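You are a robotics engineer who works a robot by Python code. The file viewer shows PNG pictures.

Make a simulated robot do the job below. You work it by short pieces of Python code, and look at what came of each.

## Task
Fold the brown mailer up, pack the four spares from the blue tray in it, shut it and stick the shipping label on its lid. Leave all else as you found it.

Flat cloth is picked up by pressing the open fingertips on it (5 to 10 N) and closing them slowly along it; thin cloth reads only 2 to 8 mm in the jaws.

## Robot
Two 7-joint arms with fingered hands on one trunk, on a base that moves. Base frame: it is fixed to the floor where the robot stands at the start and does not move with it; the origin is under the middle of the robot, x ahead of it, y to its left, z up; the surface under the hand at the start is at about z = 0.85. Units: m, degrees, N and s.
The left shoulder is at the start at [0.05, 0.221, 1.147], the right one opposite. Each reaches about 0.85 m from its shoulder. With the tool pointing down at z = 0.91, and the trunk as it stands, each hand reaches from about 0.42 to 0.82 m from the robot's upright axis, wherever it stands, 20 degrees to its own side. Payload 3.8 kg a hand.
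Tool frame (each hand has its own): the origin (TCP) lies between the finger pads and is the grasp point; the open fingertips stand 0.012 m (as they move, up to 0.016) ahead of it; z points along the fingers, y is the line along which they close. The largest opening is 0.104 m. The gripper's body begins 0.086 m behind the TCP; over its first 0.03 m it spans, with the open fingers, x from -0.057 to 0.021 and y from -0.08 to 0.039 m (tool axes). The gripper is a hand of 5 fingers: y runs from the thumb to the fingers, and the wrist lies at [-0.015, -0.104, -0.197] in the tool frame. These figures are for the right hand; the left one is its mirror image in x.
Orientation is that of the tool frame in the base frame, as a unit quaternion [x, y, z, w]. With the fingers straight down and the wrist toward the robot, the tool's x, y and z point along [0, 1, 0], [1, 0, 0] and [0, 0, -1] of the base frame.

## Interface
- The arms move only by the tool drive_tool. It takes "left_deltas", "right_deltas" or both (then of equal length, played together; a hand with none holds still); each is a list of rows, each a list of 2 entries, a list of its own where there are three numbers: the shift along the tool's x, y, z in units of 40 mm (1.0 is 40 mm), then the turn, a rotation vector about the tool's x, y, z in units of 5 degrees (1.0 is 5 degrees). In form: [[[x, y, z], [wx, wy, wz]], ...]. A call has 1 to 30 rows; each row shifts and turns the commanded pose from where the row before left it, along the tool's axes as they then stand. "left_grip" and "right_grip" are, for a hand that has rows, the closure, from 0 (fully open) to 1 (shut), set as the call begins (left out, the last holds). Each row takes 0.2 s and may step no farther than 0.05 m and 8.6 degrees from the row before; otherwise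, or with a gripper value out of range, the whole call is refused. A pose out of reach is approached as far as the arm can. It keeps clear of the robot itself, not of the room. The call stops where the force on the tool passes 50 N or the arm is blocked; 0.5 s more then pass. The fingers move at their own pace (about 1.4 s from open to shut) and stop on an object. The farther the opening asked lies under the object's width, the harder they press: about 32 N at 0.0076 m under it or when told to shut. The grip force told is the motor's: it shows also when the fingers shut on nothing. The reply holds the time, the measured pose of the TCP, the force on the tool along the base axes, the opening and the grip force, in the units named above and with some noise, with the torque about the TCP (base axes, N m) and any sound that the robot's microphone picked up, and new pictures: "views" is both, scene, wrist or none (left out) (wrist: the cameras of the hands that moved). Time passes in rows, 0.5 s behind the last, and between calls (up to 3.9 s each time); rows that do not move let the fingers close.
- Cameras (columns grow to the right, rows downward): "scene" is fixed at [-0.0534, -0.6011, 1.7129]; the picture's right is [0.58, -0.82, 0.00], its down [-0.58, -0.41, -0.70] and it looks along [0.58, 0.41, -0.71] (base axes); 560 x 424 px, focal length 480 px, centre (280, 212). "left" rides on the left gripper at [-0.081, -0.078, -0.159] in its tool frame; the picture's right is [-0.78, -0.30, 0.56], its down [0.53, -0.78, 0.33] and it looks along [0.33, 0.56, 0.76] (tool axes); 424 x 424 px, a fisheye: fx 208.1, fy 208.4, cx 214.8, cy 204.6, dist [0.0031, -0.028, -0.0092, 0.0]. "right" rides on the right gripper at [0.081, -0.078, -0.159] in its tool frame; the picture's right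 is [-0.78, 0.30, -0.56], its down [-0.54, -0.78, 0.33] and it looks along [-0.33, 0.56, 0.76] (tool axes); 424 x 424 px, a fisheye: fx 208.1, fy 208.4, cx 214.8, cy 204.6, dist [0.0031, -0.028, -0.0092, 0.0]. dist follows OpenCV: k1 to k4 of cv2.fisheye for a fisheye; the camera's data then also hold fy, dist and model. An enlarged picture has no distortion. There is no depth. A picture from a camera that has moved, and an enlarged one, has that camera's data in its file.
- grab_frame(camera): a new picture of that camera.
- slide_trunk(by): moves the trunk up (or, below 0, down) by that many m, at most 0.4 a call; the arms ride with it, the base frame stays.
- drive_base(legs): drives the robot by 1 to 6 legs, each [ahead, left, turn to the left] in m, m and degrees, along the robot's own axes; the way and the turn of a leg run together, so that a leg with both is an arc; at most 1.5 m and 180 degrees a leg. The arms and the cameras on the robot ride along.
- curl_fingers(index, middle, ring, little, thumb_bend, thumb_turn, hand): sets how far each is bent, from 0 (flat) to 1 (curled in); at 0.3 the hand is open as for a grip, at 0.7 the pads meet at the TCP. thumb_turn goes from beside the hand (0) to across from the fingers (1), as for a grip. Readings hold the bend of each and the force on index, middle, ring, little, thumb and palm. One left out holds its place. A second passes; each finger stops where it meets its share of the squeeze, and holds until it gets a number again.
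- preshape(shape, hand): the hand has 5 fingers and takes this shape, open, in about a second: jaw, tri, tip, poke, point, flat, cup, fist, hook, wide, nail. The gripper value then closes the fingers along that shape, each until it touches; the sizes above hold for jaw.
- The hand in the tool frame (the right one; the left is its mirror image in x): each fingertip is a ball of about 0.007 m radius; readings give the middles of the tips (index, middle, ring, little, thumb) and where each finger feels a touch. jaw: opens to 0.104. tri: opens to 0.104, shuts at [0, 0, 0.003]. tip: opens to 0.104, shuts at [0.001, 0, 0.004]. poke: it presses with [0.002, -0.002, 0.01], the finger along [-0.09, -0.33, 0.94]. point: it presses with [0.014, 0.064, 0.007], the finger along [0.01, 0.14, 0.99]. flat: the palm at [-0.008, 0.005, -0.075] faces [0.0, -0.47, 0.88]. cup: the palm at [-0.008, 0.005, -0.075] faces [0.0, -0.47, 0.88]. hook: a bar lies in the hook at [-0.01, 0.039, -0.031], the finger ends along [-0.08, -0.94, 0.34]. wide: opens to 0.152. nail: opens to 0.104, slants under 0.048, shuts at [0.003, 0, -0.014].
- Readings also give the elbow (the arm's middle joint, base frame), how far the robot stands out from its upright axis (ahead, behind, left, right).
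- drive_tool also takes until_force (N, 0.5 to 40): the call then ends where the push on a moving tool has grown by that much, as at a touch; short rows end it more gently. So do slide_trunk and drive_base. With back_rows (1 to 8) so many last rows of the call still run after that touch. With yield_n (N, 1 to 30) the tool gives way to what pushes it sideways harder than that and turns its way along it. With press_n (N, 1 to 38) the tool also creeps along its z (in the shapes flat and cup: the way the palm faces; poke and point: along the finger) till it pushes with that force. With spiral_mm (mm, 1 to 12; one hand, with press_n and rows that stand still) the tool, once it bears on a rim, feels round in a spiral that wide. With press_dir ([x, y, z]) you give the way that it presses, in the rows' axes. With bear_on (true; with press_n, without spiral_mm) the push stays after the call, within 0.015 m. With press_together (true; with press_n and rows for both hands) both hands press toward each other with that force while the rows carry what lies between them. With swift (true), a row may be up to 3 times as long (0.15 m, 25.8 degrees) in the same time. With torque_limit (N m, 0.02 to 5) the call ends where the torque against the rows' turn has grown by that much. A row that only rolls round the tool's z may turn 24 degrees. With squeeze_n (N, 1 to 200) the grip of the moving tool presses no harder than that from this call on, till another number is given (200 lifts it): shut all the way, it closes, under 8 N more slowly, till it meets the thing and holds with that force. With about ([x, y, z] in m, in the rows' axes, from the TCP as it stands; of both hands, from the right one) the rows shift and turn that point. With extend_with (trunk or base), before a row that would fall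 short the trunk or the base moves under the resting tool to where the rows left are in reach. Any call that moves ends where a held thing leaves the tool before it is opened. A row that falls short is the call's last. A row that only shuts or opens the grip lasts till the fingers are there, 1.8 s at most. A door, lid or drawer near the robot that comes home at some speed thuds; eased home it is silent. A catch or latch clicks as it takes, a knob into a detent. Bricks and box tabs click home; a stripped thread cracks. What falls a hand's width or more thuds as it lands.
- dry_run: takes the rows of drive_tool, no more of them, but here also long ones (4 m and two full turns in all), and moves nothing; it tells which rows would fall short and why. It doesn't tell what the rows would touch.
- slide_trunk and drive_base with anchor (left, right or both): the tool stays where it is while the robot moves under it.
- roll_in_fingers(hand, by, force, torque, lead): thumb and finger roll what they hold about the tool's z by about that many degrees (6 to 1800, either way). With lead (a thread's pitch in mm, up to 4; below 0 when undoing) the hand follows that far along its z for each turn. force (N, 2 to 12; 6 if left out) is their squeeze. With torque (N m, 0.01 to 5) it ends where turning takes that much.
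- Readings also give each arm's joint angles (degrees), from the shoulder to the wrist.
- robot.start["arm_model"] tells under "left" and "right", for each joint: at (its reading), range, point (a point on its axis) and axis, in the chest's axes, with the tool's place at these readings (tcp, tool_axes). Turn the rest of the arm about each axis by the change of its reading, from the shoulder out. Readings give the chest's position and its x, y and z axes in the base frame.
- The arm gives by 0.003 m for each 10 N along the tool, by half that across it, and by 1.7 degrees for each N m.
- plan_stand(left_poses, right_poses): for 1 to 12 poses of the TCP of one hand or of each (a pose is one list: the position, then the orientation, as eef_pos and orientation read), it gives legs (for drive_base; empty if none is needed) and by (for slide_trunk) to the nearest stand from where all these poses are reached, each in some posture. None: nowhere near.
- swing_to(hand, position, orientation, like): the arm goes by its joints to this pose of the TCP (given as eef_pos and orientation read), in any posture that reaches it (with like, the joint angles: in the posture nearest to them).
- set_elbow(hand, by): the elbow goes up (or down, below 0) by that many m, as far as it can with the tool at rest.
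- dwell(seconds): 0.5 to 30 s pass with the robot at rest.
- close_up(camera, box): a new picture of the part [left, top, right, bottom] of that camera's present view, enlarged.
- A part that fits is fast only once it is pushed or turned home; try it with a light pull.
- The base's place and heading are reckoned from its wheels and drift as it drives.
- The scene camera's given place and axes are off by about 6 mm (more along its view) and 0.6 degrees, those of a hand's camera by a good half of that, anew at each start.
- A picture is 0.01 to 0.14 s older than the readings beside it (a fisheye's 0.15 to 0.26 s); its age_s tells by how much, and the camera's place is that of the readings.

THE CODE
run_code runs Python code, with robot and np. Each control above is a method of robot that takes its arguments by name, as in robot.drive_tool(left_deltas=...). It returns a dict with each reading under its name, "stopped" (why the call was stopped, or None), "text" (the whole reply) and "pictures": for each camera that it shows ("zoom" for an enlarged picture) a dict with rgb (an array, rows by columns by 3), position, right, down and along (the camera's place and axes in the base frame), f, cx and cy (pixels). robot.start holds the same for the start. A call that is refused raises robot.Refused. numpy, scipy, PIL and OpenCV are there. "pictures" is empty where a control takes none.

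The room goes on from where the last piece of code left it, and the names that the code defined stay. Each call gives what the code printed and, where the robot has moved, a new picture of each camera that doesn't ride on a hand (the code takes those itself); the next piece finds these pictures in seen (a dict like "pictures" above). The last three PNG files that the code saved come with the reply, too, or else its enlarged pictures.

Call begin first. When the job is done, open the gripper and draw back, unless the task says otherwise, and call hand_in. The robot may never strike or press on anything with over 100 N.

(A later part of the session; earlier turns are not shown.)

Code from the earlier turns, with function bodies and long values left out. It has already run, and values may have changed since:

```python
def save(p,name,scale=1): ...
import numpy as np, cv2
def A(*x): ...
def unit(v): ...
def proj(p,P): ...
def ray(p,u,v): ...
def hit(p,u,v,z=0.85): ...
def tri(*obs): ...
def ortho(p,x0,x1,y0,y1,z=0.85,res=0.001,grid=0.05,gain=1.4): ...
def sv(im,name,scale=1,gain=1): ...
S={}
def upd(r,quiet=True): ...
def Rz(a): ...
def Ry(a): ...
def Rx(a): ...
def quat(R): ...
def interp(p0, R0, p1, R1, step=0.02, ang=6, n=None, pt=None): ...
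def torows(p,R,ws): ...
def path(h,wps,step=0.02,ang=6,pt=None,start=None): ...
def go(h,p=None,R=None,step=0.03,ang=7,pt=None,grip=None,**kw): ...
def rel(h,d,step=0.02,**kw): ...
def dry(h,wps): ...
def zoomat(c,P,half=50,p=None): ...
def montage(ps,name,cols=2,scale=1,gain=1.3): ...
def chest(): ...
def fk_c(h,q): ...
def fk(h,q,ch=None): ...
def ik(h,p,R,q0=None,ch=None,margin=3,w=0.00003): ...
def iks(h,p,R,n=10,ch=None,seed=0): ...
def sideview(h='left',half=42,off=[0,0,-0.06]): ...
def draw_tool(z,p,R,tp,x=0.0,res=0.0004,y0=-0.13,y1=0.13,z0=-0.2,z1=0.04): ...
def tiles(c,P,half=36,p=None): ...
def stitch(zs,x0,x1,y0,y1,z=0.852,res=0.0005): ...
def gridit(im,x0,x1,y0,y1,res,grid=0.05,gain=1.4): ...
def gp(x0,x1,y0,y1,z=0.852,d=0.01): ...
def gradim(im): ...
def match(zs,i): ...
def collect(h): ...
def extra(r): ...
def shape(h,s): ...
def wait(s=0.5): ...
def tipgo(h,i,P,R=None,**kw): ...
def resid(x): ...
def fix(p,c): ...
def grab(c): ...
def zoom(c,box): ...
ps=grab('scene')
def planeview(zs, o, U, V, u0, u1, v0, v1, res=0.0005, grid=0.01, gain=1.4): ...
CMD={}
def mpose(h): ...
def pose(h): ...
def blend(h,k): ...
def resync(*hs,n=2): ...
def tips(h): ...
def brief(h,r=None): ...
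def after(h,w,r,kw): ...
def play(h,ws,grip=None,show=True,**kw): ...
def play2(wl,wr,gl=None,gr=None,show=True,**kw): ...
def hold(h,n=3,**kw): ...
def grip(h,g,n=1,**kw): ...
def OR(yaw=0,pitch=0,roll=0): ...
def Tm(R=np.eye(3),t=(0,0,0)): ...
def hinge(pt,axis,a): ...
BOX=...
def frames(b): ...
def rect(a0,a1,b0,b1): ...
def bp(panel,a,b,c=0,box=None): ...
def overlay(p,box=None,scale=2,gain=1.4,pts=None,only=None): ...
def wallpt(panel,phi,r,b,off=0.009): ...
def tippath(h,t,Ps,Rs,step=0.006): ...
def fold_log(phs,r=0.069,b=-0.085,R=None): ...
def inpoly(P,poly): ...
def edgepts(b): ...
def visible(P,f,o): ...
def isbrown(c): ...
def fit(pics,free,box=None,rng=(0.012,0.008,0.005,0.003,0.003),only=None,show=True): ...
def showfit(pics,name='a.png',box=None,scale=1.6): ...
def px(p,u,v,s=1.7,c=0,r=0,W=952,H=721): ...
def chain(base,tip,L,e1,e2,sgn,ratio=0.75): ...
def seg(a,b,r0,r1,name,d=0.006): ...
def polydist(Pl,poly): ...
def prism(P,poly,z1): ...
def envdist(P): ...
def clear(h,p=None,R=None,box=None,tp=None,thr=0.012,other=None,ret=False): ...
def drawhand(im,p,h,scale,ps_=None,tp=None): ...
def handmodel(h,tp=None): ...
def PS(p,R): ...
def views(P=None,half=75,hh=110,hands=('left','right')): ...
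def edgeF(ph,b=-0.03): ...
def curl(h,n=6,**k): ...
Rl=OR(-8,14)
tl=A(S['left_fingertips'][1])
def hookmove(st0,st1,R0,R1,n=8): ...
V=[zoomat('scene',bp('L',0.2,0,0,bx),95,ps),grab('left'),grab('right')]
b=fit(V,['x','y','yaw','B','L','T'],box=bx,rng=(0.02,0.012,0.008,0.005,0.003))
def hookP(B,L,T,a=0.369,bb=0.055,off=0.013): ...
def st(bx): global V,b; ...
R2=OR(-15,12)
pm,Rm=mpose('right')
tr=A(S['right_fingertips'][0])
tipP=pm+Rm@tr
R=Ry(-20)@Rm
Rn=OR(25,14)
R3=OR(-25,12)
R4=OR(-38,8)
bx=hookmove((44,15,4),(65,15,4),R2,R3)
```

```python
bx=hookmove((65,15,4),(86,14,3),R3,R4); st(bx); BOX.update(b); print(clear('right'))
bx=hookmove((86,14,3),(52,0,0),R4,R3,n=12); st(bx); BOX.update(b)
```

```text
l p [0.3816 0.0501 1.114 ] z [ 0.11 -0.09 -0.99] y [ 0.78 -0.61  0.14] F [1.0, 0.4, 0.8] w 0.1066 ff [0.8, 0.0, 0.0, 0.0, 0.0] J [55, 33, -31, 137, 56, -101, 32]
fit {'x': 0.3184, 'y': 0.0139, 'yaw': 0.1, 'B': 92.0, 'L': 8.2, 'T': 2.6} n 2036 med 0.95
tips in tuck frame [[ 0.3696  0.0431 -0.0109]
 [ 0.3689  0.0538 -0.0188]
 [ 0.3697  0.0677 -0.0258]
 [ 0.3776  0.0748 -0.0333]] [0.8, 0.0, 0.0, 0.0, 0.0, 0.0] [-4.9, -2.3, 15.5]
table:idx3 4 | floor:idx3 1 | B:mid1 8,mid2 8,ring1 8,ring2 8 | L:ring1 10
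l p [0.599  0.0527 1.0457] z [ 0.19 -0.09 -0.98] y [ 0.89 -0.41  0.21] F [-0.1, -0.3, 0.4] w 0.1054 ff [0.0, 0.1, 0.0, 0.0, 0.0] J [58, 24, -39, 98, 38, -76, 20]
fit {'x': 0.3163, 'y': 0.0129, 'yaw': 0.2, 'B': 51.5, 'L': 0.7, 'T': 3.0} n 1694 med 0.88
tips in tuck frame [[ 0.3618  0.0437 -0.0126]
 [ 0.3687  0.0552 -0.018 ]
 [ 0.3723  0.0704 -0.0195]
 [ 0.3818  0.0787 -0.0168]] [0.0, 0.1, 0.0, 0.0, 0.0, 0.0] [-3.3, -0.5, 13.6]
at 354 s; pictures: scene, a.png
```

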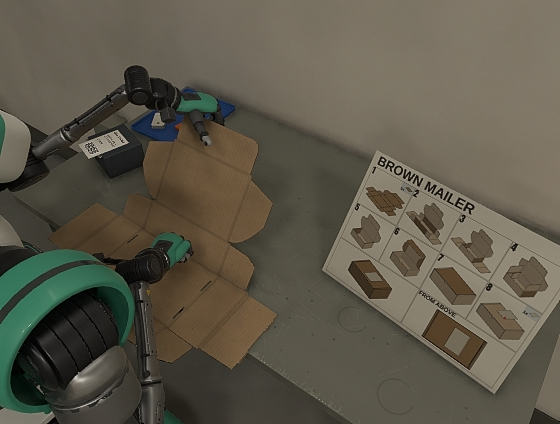

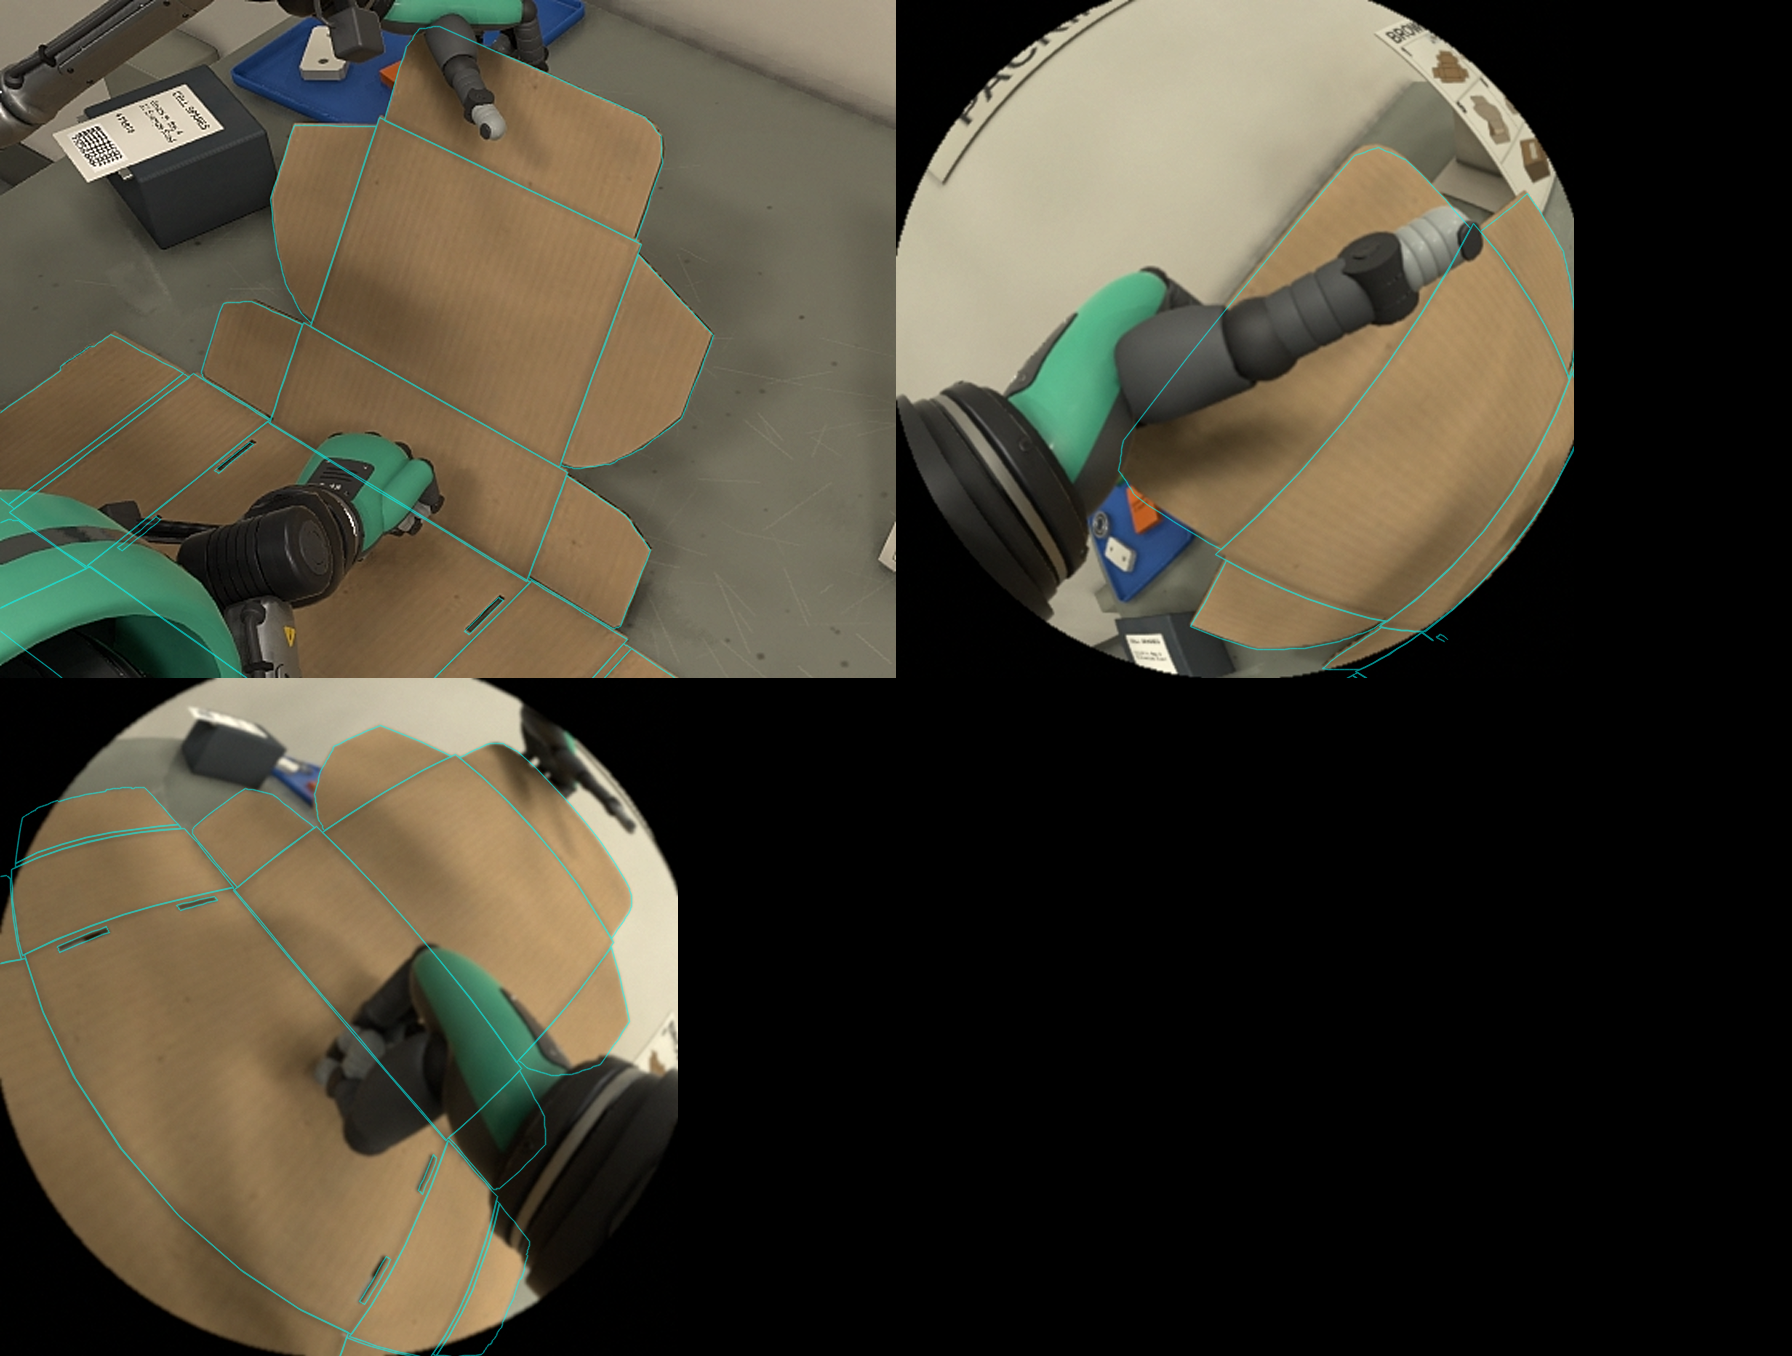

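```python
bx=hookmove((52,0,0),(40,0,0),R3,R3,n=4); bx['B']=45; st(bx); BOX.update(b)
```

```text
l p [0.6377 0.0516 1.0034] z [ 0.2  -0.09 -0.98] y [ 0.88 -0.42  0.21] F [0.6, -0.1, -0.2] w 0.1054 ff [0.0, 0.0, 0.0, 0.0, 0.0] J [58, 21, -41, 87, 37, -68, 15]
fit {'x': 0.3168, 'y': 0.0135, 'yaw': 0.2, 'B': 46.2, 'L': 2.5, 'T': 1.3} n 1474 med 0.84
tips in tuck frame [[ 0.3545  0.0415 -0.0484]
 [ 0.362   0.053  -0.0532]
 [ 0.3658  0.0682 -0.0542]
 [ 0.375   0.0765 -0.0506]] [0.0, 0.0, 0.0, 0.0, 0.0, 0.5] [-1.6, 0.2, 13.2]
at 357 s; pictures: scene, a.png
```

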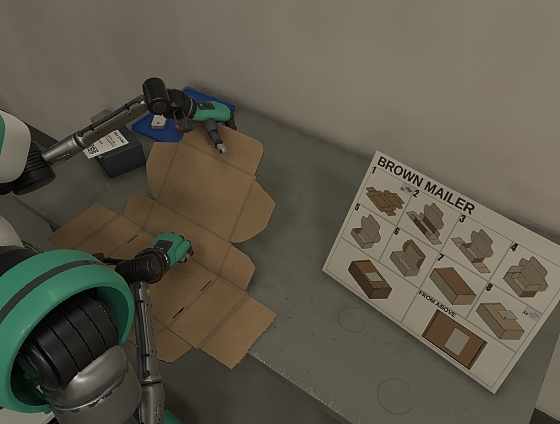

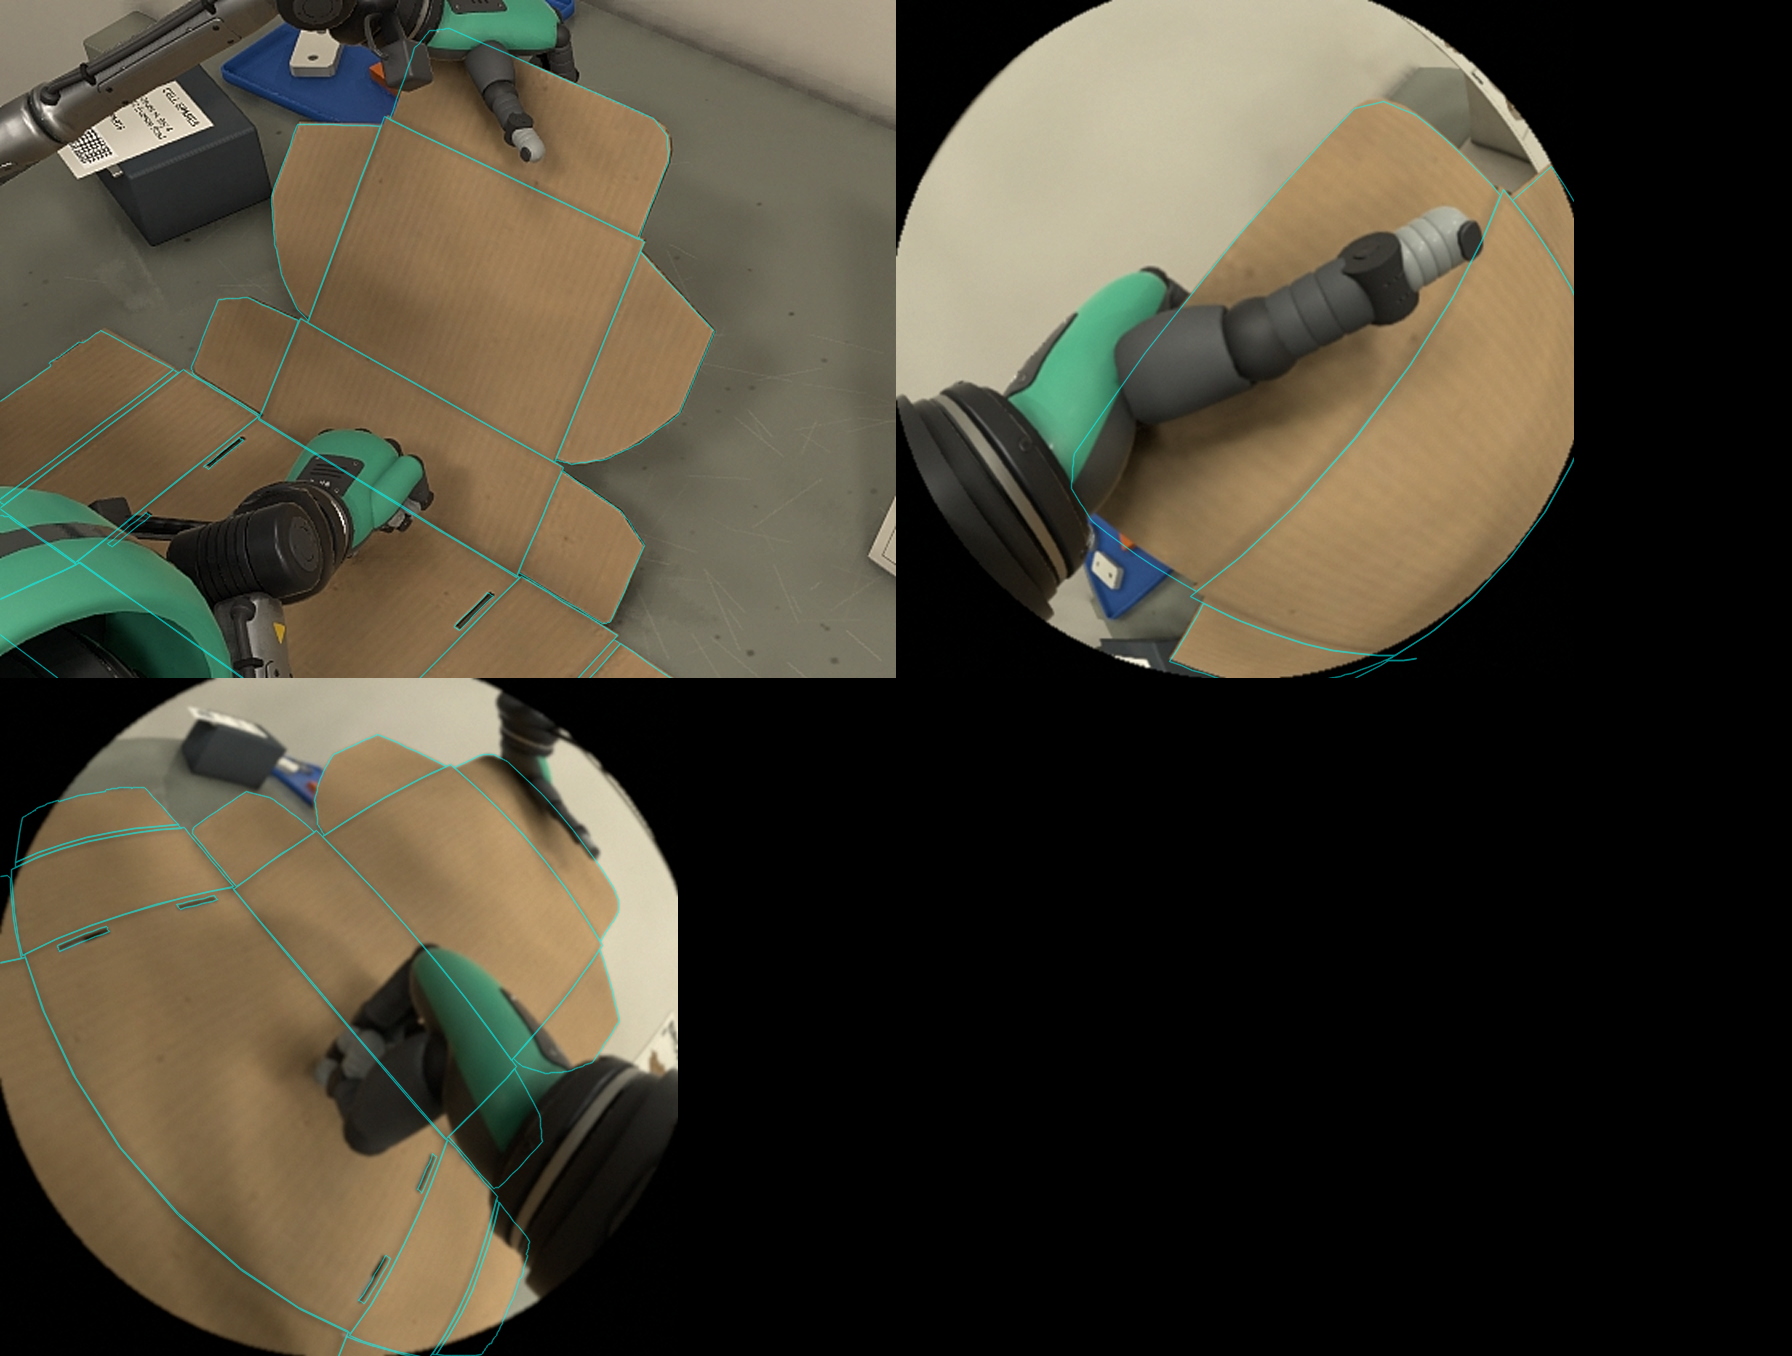

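```python
play('left',tippath('left',tl,[hookP(46,2,1,off=0.02)[0],hookP(47,2,1,a=0.42,off=0.025)[0],hookP(47,2,1,a=0.42,off=0.025)[0]+A(-0.03,0.08,0.05)],R3,step=0.012))
rel('right',[0,0,0.016],step=0.004); resync('right'); print(tips('right')[0])
Rn=OR(15,20); tr=A(S['right_fingertips'][0])
P1=bp('floor',0.06,0,0.011); P2=P1+A(0.075,0,0)
bx=dict(BOX); bx['x']+=0.06; bx['B']=49
print(clear('right',P2-Rn@tr,Rn,box=bx))
tipgo('right',0,P1,Rn,step=0.01); tipgo('right',0,P2,Rn,step=0.005)
rel('right',[-0.06,0,0.04])
V=[zoomat('scene',bp('floor',0.05,0,0.05,bx),110,ps),grab('left'),grab('right')]
BOX.update(fit(V,['x','y','yaw','F','B','L','T'],box=bx,rng=(0.025,0.012,0.008,0.005,0.003))); showfit(V)
```

```text
l p [0.6193 0.1321 1.1161] z [ 0.2  -0.09 -0.98] y [ 0.88 -0.42  0.21] F [0.5, 1.0, 0.5] w 0.1054 ff [0.1, 0.0, 0.0, 0.0, 0.0] J [64, 29, -31, 93, 48, -81, 10]
  !! off by [ 0.0023 -0.0015 -0.0085] 0.6
r p [ 0.357  -0.0077  0.8683] z [ 0.21  0.1  -0.97] y [0.88 0.41 0.24] F [-0.6, 0.6, -0.1] w 0.0002 ff [0.0, 0.0, 0.0, 0.0, 0.0] J [-3, 22, -40, 136, -7, -68, 23]
[ 0.3572 -0.0052  0.8651]
table:idx3 7 | floor:idx3 4 | B:idx3 4
r p [0.3748 0.0104 0.8669] z [ 0.33  0.09 -0.94] y [0.91 0.24 0.34] F [0.1, 1.1, -0.2] w 0.0002 ff [0.0, 0.1, 0.0, 0.0, 0.0] J [-6, 14, -43, 131, -26, -64, 32]
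r p [0.451  0.0133 0.8672] z [ 0.33  0.09 -0.94] y [0.91 0.24 0.34] F [0.2, 0.5, 0.3] w 0.0002 ff [0.5, 0.0, 0.1, 0.1, 0.0] J [8, 13, -41, 120, -16, -64, 32]
r p [0.3909 0.0122 0.9065] z [ 0.33  0.09 -0.94] y [0.91 0.25 0.34] F [0.4, 0.4, -0.8] w 0.0002 ff [0.0, 0.1, 0.0, 0.0, 0.1] J [2, 14, -44, 133, -21, -72, 32]
fit {'x': 0.3748, 'y': 0.0063, 'yaw': 7.4, 'F': 22.9, 'B': 47.8, 'L': -1.3, 'T': 1.5} n 1926 med 0.88
at 369 s; pictures: scene, a.png
```

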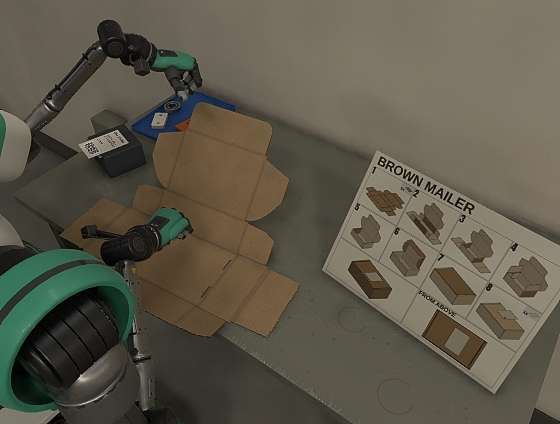

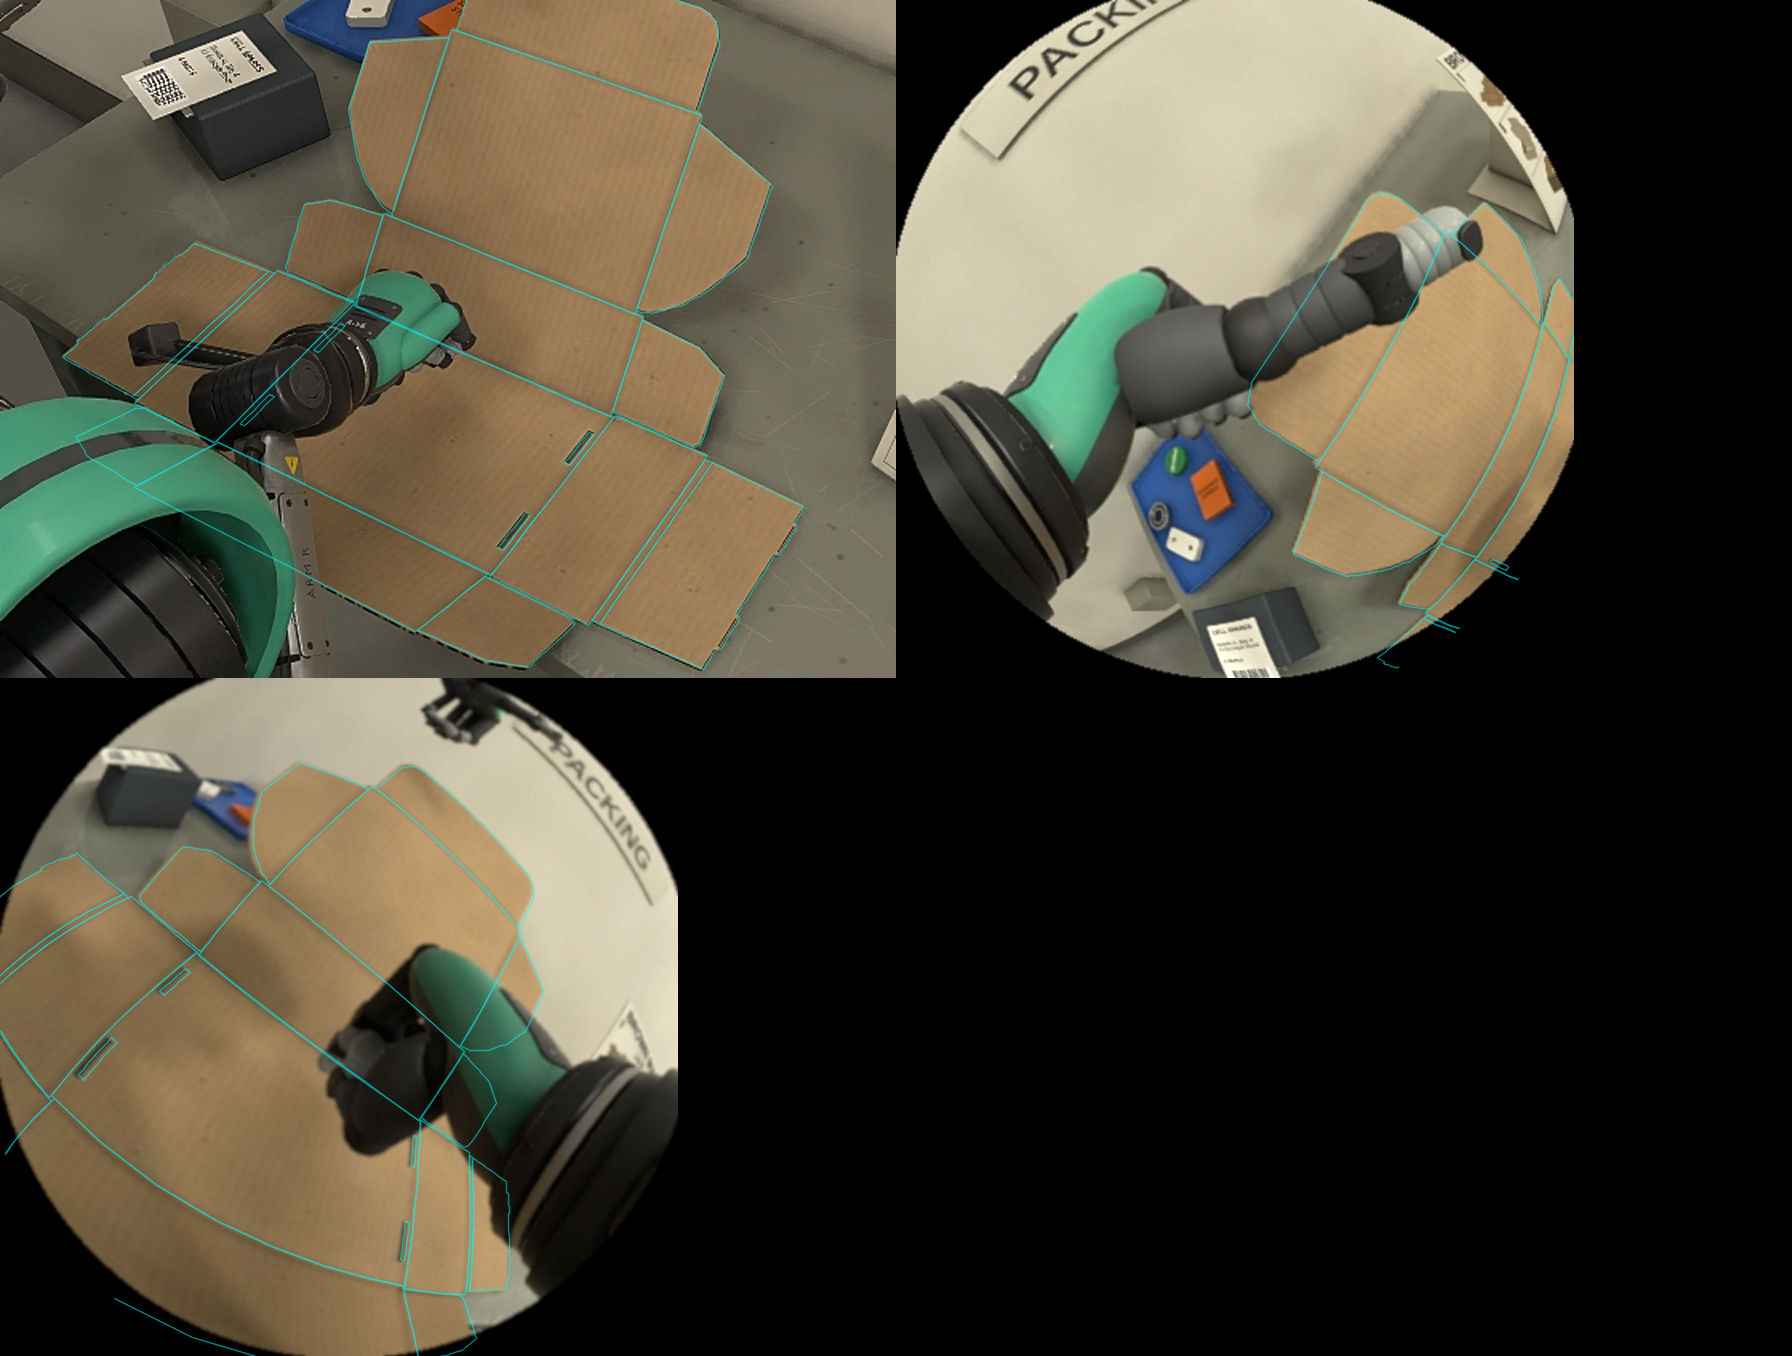

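```python
P1=bp('floor',0.06,0.085,0.012); P2=P1+A(0.036,0,0)
tipgo('right',0,P1+A(0,0,0.02),Rn,step=0.015); tipgo('right',0,P1,Rn,step=0.01); tipgo('right',0,P2,Rn,step=0.004)
rel('right',[-0.06,-0.08,0.08])
bx=dict(BOX); bx.update(x=0.385,yaw=2)
V=[zoomat('scene',bp('floor',0.05,0,0.05,bx),110,ps),grab('left'),grab('right')]
BOX.update(fit(V,['x','y','yaw','F','B','L','T'],box=bx,rng=(0.025,0.012,0.008,0.005,0.003)))
go('left',[0.55,0.2,1.2],OR(-25,12))
r=upd(robot.drive_base(legs=[[-0.10,0,0]])); extra(r); print(S['robot x, y, heading']); resync(); brief('left'); brief('right')
V=[zoomat('scene',bp('floor',0.05,0,0.05),110,ps),grab('left'),grab('right')]
fit(V[:1],['x','y','yaw']); fit(V[1:],['x','y','yaw']); showfit(V)
```

```text
r p [0.4238 0.0944 0.8898] z [ 0.33  0.09 -0.94] y [0.91 0.24 0.34] F [-0.2, 0.3, 0.0] w 0.0002 ff [0.0, 0.0, 0.0, 0.0, 0.1] J [18, 7, -56, 115, -23, -74, 44]
r p [0.4247 0.0967 0.8676] z [ 0.33  0.09 -0.94] y [0.91 0.24 0.34] F [-0.6, 0.1, 0.1] w 0.0002 ff [0.0, 0.0, 0.0, 0.1, 0.1] J [18, 8, -57, 113, -24, -71, 46]
r p [0.4604 0.0955 0.8699] z [ 0.33  0.09 -0.94] y [0.91 0.24 0.34] F [-0.6, -0.2, 1.1] w 0.0002 ff [0.8, 0.0, 0.0, 0.0, 0.1] J [21, 6, -54, 108, -20, -69, 44]
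r p [0.3995 0.0164 0.9496] z [ 0.33  0.09 -0.94] y [0.91 0.24 0.34] F [0.8, 0.7, 0.1] w 0.0002 ff [0.0, 0.0, 0.1, 0.1, 0.0] J [18, 19, -50, 135, -14, -83, 40]
fit {'x': 0.3847, 'y': 0.0103, 'yaw': 4.5, 'F': 21.4, 'B': 48.7, 'L': -2.0, 'T': 0.5} n 1894 med 0.88
l p [0.5501 0.199  1.2007] z [ 0.19 -0.09 -0.98] y [ 0.89 -0.41  0.21] F [0.7, 0.9, -0.5] w 0.1054 ff [0.0, 0.1, 0.1, 0.0, 0.1] J [67, 39, -21, 104, 60, -94, 11]
[-0.0985, 0.0021, -0.0]
l p [0.4512 0.1996 1.1984] z [ 0.19 -0.08 -0.98] y [ 0.89 -0.42  0.2 ] F [0.0, 0.3, -0.2] w 0.1054 ff [0.0, 0.1, 0.1, 0.0, 0.1] J [67, 39, -21, 104, 60, -94, 11]
r p [0.2985 0.0166 0.9491] z [ 0.33  0.09 -0.94] y [0.91 0.24 0.34] F [-0.5, -0.5, 0.7] w 0.0002 ff [0.0, 0.2, 0.0, 0.0, 0.0] J [18, 19, -50, 135, -14, -83, 40]
fit {'x': 0.3849, 'y': 0.0105, 'yaw': 4.4} n 939 med 0.69
fit {'x': 0.3859, 'y': 0.0133, 'yaw': 4.2} n 1467 med 1.09
at 380 s; pictures: scene, a.png
```

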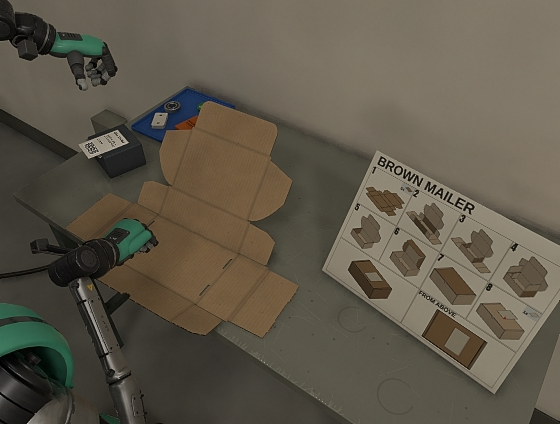

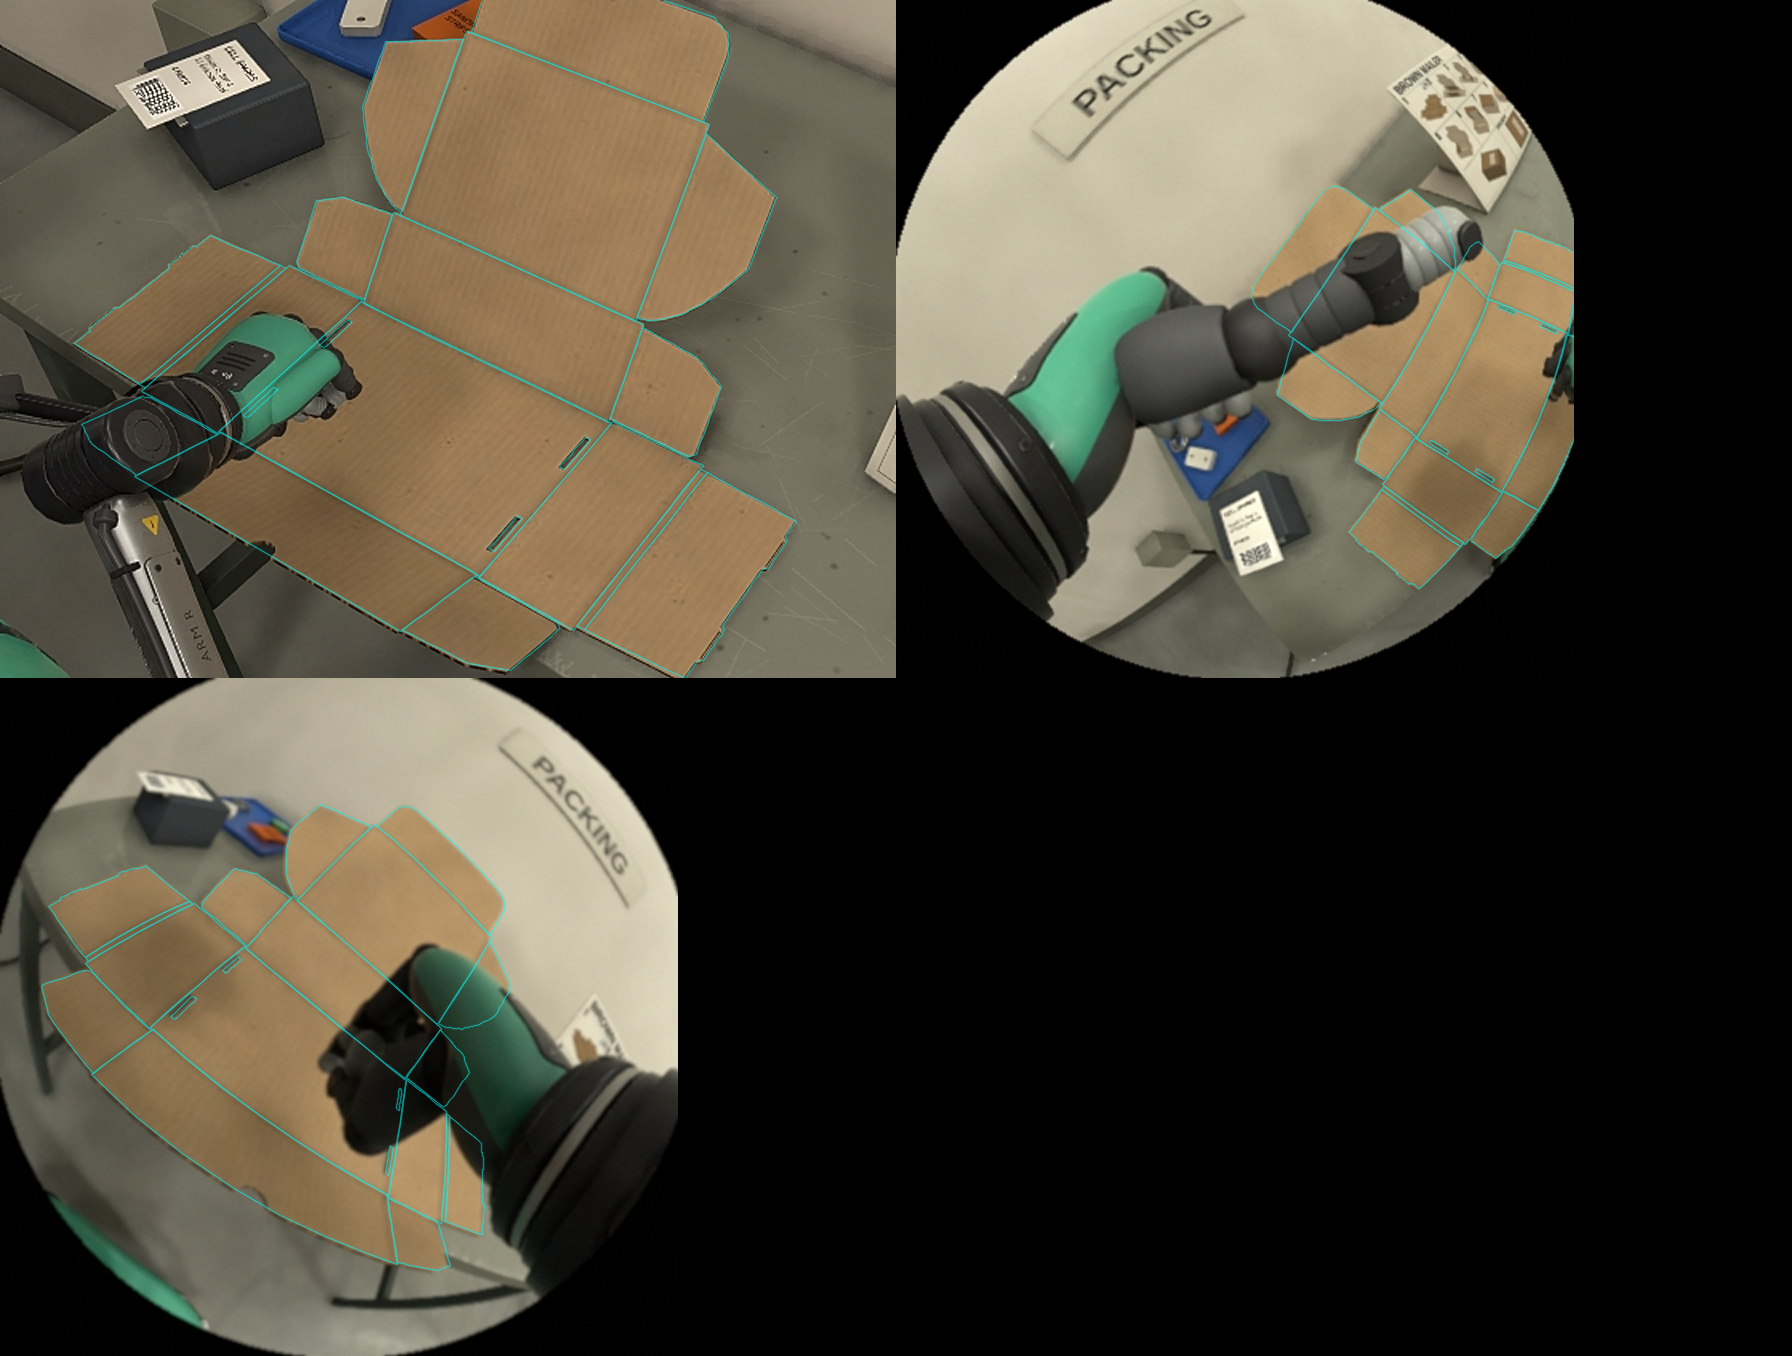

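```python
BOX.update(x=0.3855,y=0.012,yaw=4.3)
for Rn in [OR(20,25),OR(20,32)]:
    Pr=bp('floor',-0.05,-0.015,0.008); print('hold',clear('right',Pr-Rn@tr,Rn,box=hookP(135,10,2)[1],thr=0.02)); print(dry('right',[(Pr-Rn@tr,Rn)]))
seq=[((48,0,0),OR(-10,22)),((70,8,2),OR(-15,15)),((95,10,2),OR(-25,8)),((115,10,2),OR(-35,0)),((135,10,2),OR(-45,-5))]
print(dry('left',[(hookP(48,0,0,a=0.42,off=0.025)[0]-seq[0][1]@tl,seq[0][1])]+[(hookP(*s,off=0.016)[0]-R@tl,R) for s,R in seq]))
for s,R in seq:
    P,bx=hookP(*s,off=0.016); print(s,P,clear('left',P-R@tl,R,box=bx,other=(Pr-Rn@tr,Rn)))
```

```text
hold table:idx3 3,th2 19,th3 19 | floor:idx3 0,th2 17,th3 17,idx2 18 | F:th3 14,th2 14,th1 17 | L:mid1 -1,ring1 0,palm 0,lit1 3 | T:wrist 18
every row is in reach
right fingertips at the last pose, as now bent (base frame): [[0.336, -0.009, 0.86], [0.317, -0.027, 0.904], [0.316, -0.044, 0.91], [0.316, -0.057, 0.916], [0.315, -0.012, 0.899]]
hold table:idx3 3,th2 15,th3 15,idx2 20 | floor:idx3 0,th2 13,th3 13,idx2 17 | F:th1 9,th2 10,th3 10 | L:mid1 6,ring1 7,palm 8,lit1 12
every row is in reach
right fingertips at the last pose, as now bent (base frame): [[0.336, -0.009, 0.86], [0.312, -0.029, 0.901], [0.311, -0.046, 0.906], [0.31, -0.059, 0.911], [0.31, -0.014, 0.896]]
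left hand would fall short: row 1, 6 (row 1: the arm is stretched; short by 0.011 m and 1.0 degrees; the last pose is in reach with the trunk moved by -0.05 m; with extend_with the robot looks for a place from which the rows are in reach)
left fingertips at the last pose, as now bent (base frame): [[0.228, 0.047, 1.039], [0.241, 0.055, 1.04], [0.249, 0.067, 1.044], [0.257, 0.073, 1.053], [0.145, -0.015, 1.098]]
(48, 0, 0) [0.6653 0.0882 1.0559] T:lit3 0,idx3 5,ring3 6,mid3 7
(70, 8, 2) [0.5453 0.0792 1.1283] T:idx3 1,mid3 7,ring3 8,lit3 8
(95, 10, 2) [0.4136 0.0693 1.1365] T:idx3 -3,mid3 7,idx2 11,ring3 12
(115, 10, 2) [0.3193 0.0622 1.1028] T:idx3 -3,idx2 5,mid3 7
(135, 10, 2) [0.2422 0.0564 1.0389] T:idx3 -1,idx2 0,mid2 5,mid3 5
at 380 s; pictures: scene
```

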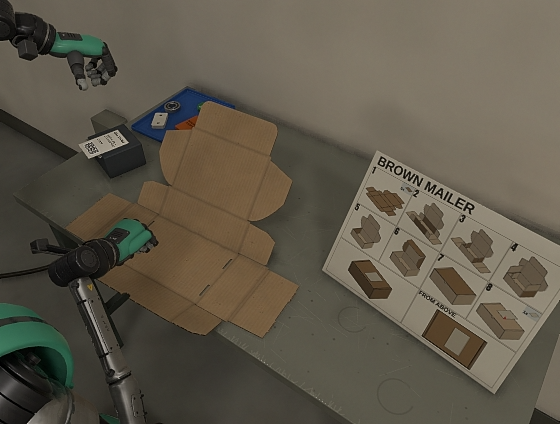

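```python
R0=OR(-10,28)
for Re in [OR(-60,-5),OR(-75,0),OR(-60,10),OR(-85,5)]:
    seq=[((48,0,0),R0),((70,8,2),OR(-18,15)),((95,10,2),OR(-35,8)),((115,10,2),OR(-50,3)),((135,10,2),Re)]
    print(dry('left',[(hookP(48,0,0,a=0.412,off=0.02)[0]-R0@tl,R0)]+[(hookP(*s,off=0.018)[0]-R@tl,R) for s,R in seq]).split('\n')[0])
    P,bx=hookP(135,10,2,off=0.018); print(clear('left',P-Re@tl,Re,box=bx,other=(Pr-Rn@tr,Rn)))
print(clear('left',hookP(48,0,0,a=0.412,off=0.02)[0]-R0@tl,R0))
```

```text
every row is in reach
T:idx2 -1,idx3 -1,mid2 5,mid3 5
every row is in reach
T:idx2 -2,idx3 -2,mid3 4,mid2 4
every row is in reach
T:idx3 -1,idx2 3,mid2 9,mid3 9
every row is in reach
T:idx2 -2,idx3 -2,mid3 4,mid2 4
T:idx3 10
at 380 s; pictures: scene
```

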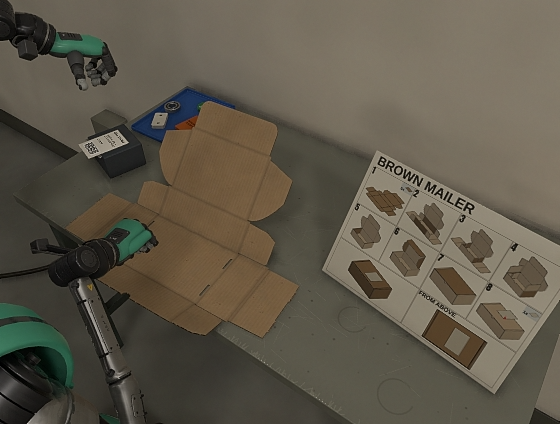

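```python
def pressdown(h,N,n=6):
    R=pose(h)[1]; return hold(h,n,press_n=N,bear_on=True,press_dir=(R.T@A(0,0,-1)).tolist())
Rn=OR(20,30); Pr=bp('floor',-0.055,-0.015,0.012)
tipgo('right',0,Pr+A(0,0,0.03),Rn); tipgo('right',0,Pr,Rn,step=0.01); pressdown('right',15); print(tips('right')[0])
def hookP(B,L,T,a=0.369,bb=0.055,off=0.018):
    bx=dict(BOX); bx.update(B=B,L=L,T=T); return bp('T',a,bb,-off,bx),bx
P=hookP(48,0,0,a=0.412,off=0.02)[0]
tipgo('left',1,P+A(-0.03,0,0.06),R0); tipgo('left',1,P,R0,step=0.012); tipgo('left',1,hookP(48,0,0,off=0.02)[0],R0,step=0.01)
R1,R2,R3,R4=OR(-18,15),OR(-35,8),OR(-50,3),OR(-60,3)
hookmove((48,0,0),(70,8,2),R0,R1); hookmove((70,8,2),(95,10,2),R1,R2); bx=hookmove((95,10,2),(115,10,2),R2,R3)
st(bx); print(clear('right',box=b,thr=0.02))
```

```text
r p [ 0.3307 -0.0085  0.8959] z [ 0.47  0.17 -0.87] y [0.81 0.3  0.5 ] F [-0.3, -0.1, -0.7] w 0.0002 ff [0.0, 0.0, 0.1, 0.0, 0.1] J [10, 32, -47, 129, -18, -55, 47]
r p [ 0.3302 -0.0134  0.8687] z [ 0.47  0.17 -0.87] y [0.81 0.3  0.5 ] F [0.5, 0.6, -0.1] w 0.0002 ff [0.0, 0.1, 0.0, 0.0, 0.1] J [8, 32, -47, 126, -22, -50, 49]
r p [ 0.3294 -0.0114  0.8605] z [ 0.48  0.18 -0.86] y [0.81 0.29 0.51] F [-1.5, -1.5, 14.7] w 0.0002 ff [14.8, 0.0, 0.0, 0.1, 0.0] J [6, 31, -47, 124, -24, -48, 50]
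[ 0.3322 -0.0085  0.8582]
l p [0.6873 0.0778 1.1272] z [ 0.46 -0.08 -0.88] y [ 0.87 -0.15  0.47] F [-0.7, 0.1, -0.8] w 0.1054 ff [0.0, 0.0, 0.1, 0.1, 0.0] J [78, 7, -38, 51, 24, -51, 19]
l p [0.7194 0.0774 1.0669] z [ 0.46 -0.08 -0.88] y [ 0.87 -0.15  0.47] F [-1.0, 0.7, 0.4] w 0.1054 ff [0.0, 0.0, 0.0, 0.0, 0.0] J [81, 1, -38, 31, 25, -36, 13]
l p [0.6896 0.0757 1.0357] z [ 0.46 -0.08 -0.88] y [ 0.87 -0.15  0.47] F [0.6, 0.1, 0.0] w 0.1054 ff [0.1, 0.1, 0.1, 0.0, 0.0] J [70, 7, -38, 50, 19, -42, 21]
l p [0.5633 0.0632 1.1057] z [ 0.25 -0.08 -0.96] y [ 0.92 -0.3   0.26] F [0.0, 0.8, 0.5] w 0.1065 ff [0.0, 0.0, 0.0, 0.0, 0.1] J [68, 17, -37, 83, 34, -76, 19]
l p [0.4227 0.0522 1.1128] z [ 0.12 -0.08 -0.99] y [ 0.81 -0.57  0.14] F [1.4, -0.1, 0.0] w 0.1077 ff [0.8, 0.0, 0.0, 0.1, 0.0] J [61, 26, -33, 109, 50, -91, 16]
l p [0.3232 0.0466 1.0755] z [ 0.04 -0.04 -1.  ] y [ 0.64 -0.76  0.06] F [0.3, -0.3, 0.3] w 0.1072 ff [0.7, 0.0, 0.1, 0.0, 0.1] J [52, 31, -32, 125, 60, -95, 12]
fit {'x': 0.3844, 'y': 0.0132, 'yaw': 4.7, 'B': 122.4, 'L': 1.9, 'T': 0.9} n 2488 med 0.86
tips in tuck frame [[ 0.3702  0.0511 -0.012 ]
 [ 0.3666  0.0556 -0.0251]
 [ 0.3628  0.067  -0.0352]
 [ 0.366   0.0715 -0.0468]] [0.7, 0.0, 0.1, 0.0, 0.1, 0.1] [-3.6, -1.0, 13.4]
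table:idx3 2,th2 13,th3 13,idx2 18 | floor:idx3 -1,th2 12,th3 12,idx2 16 | F:th1 5,th3 6,th2 6
at 401 s; pictures: scene, a.png
```

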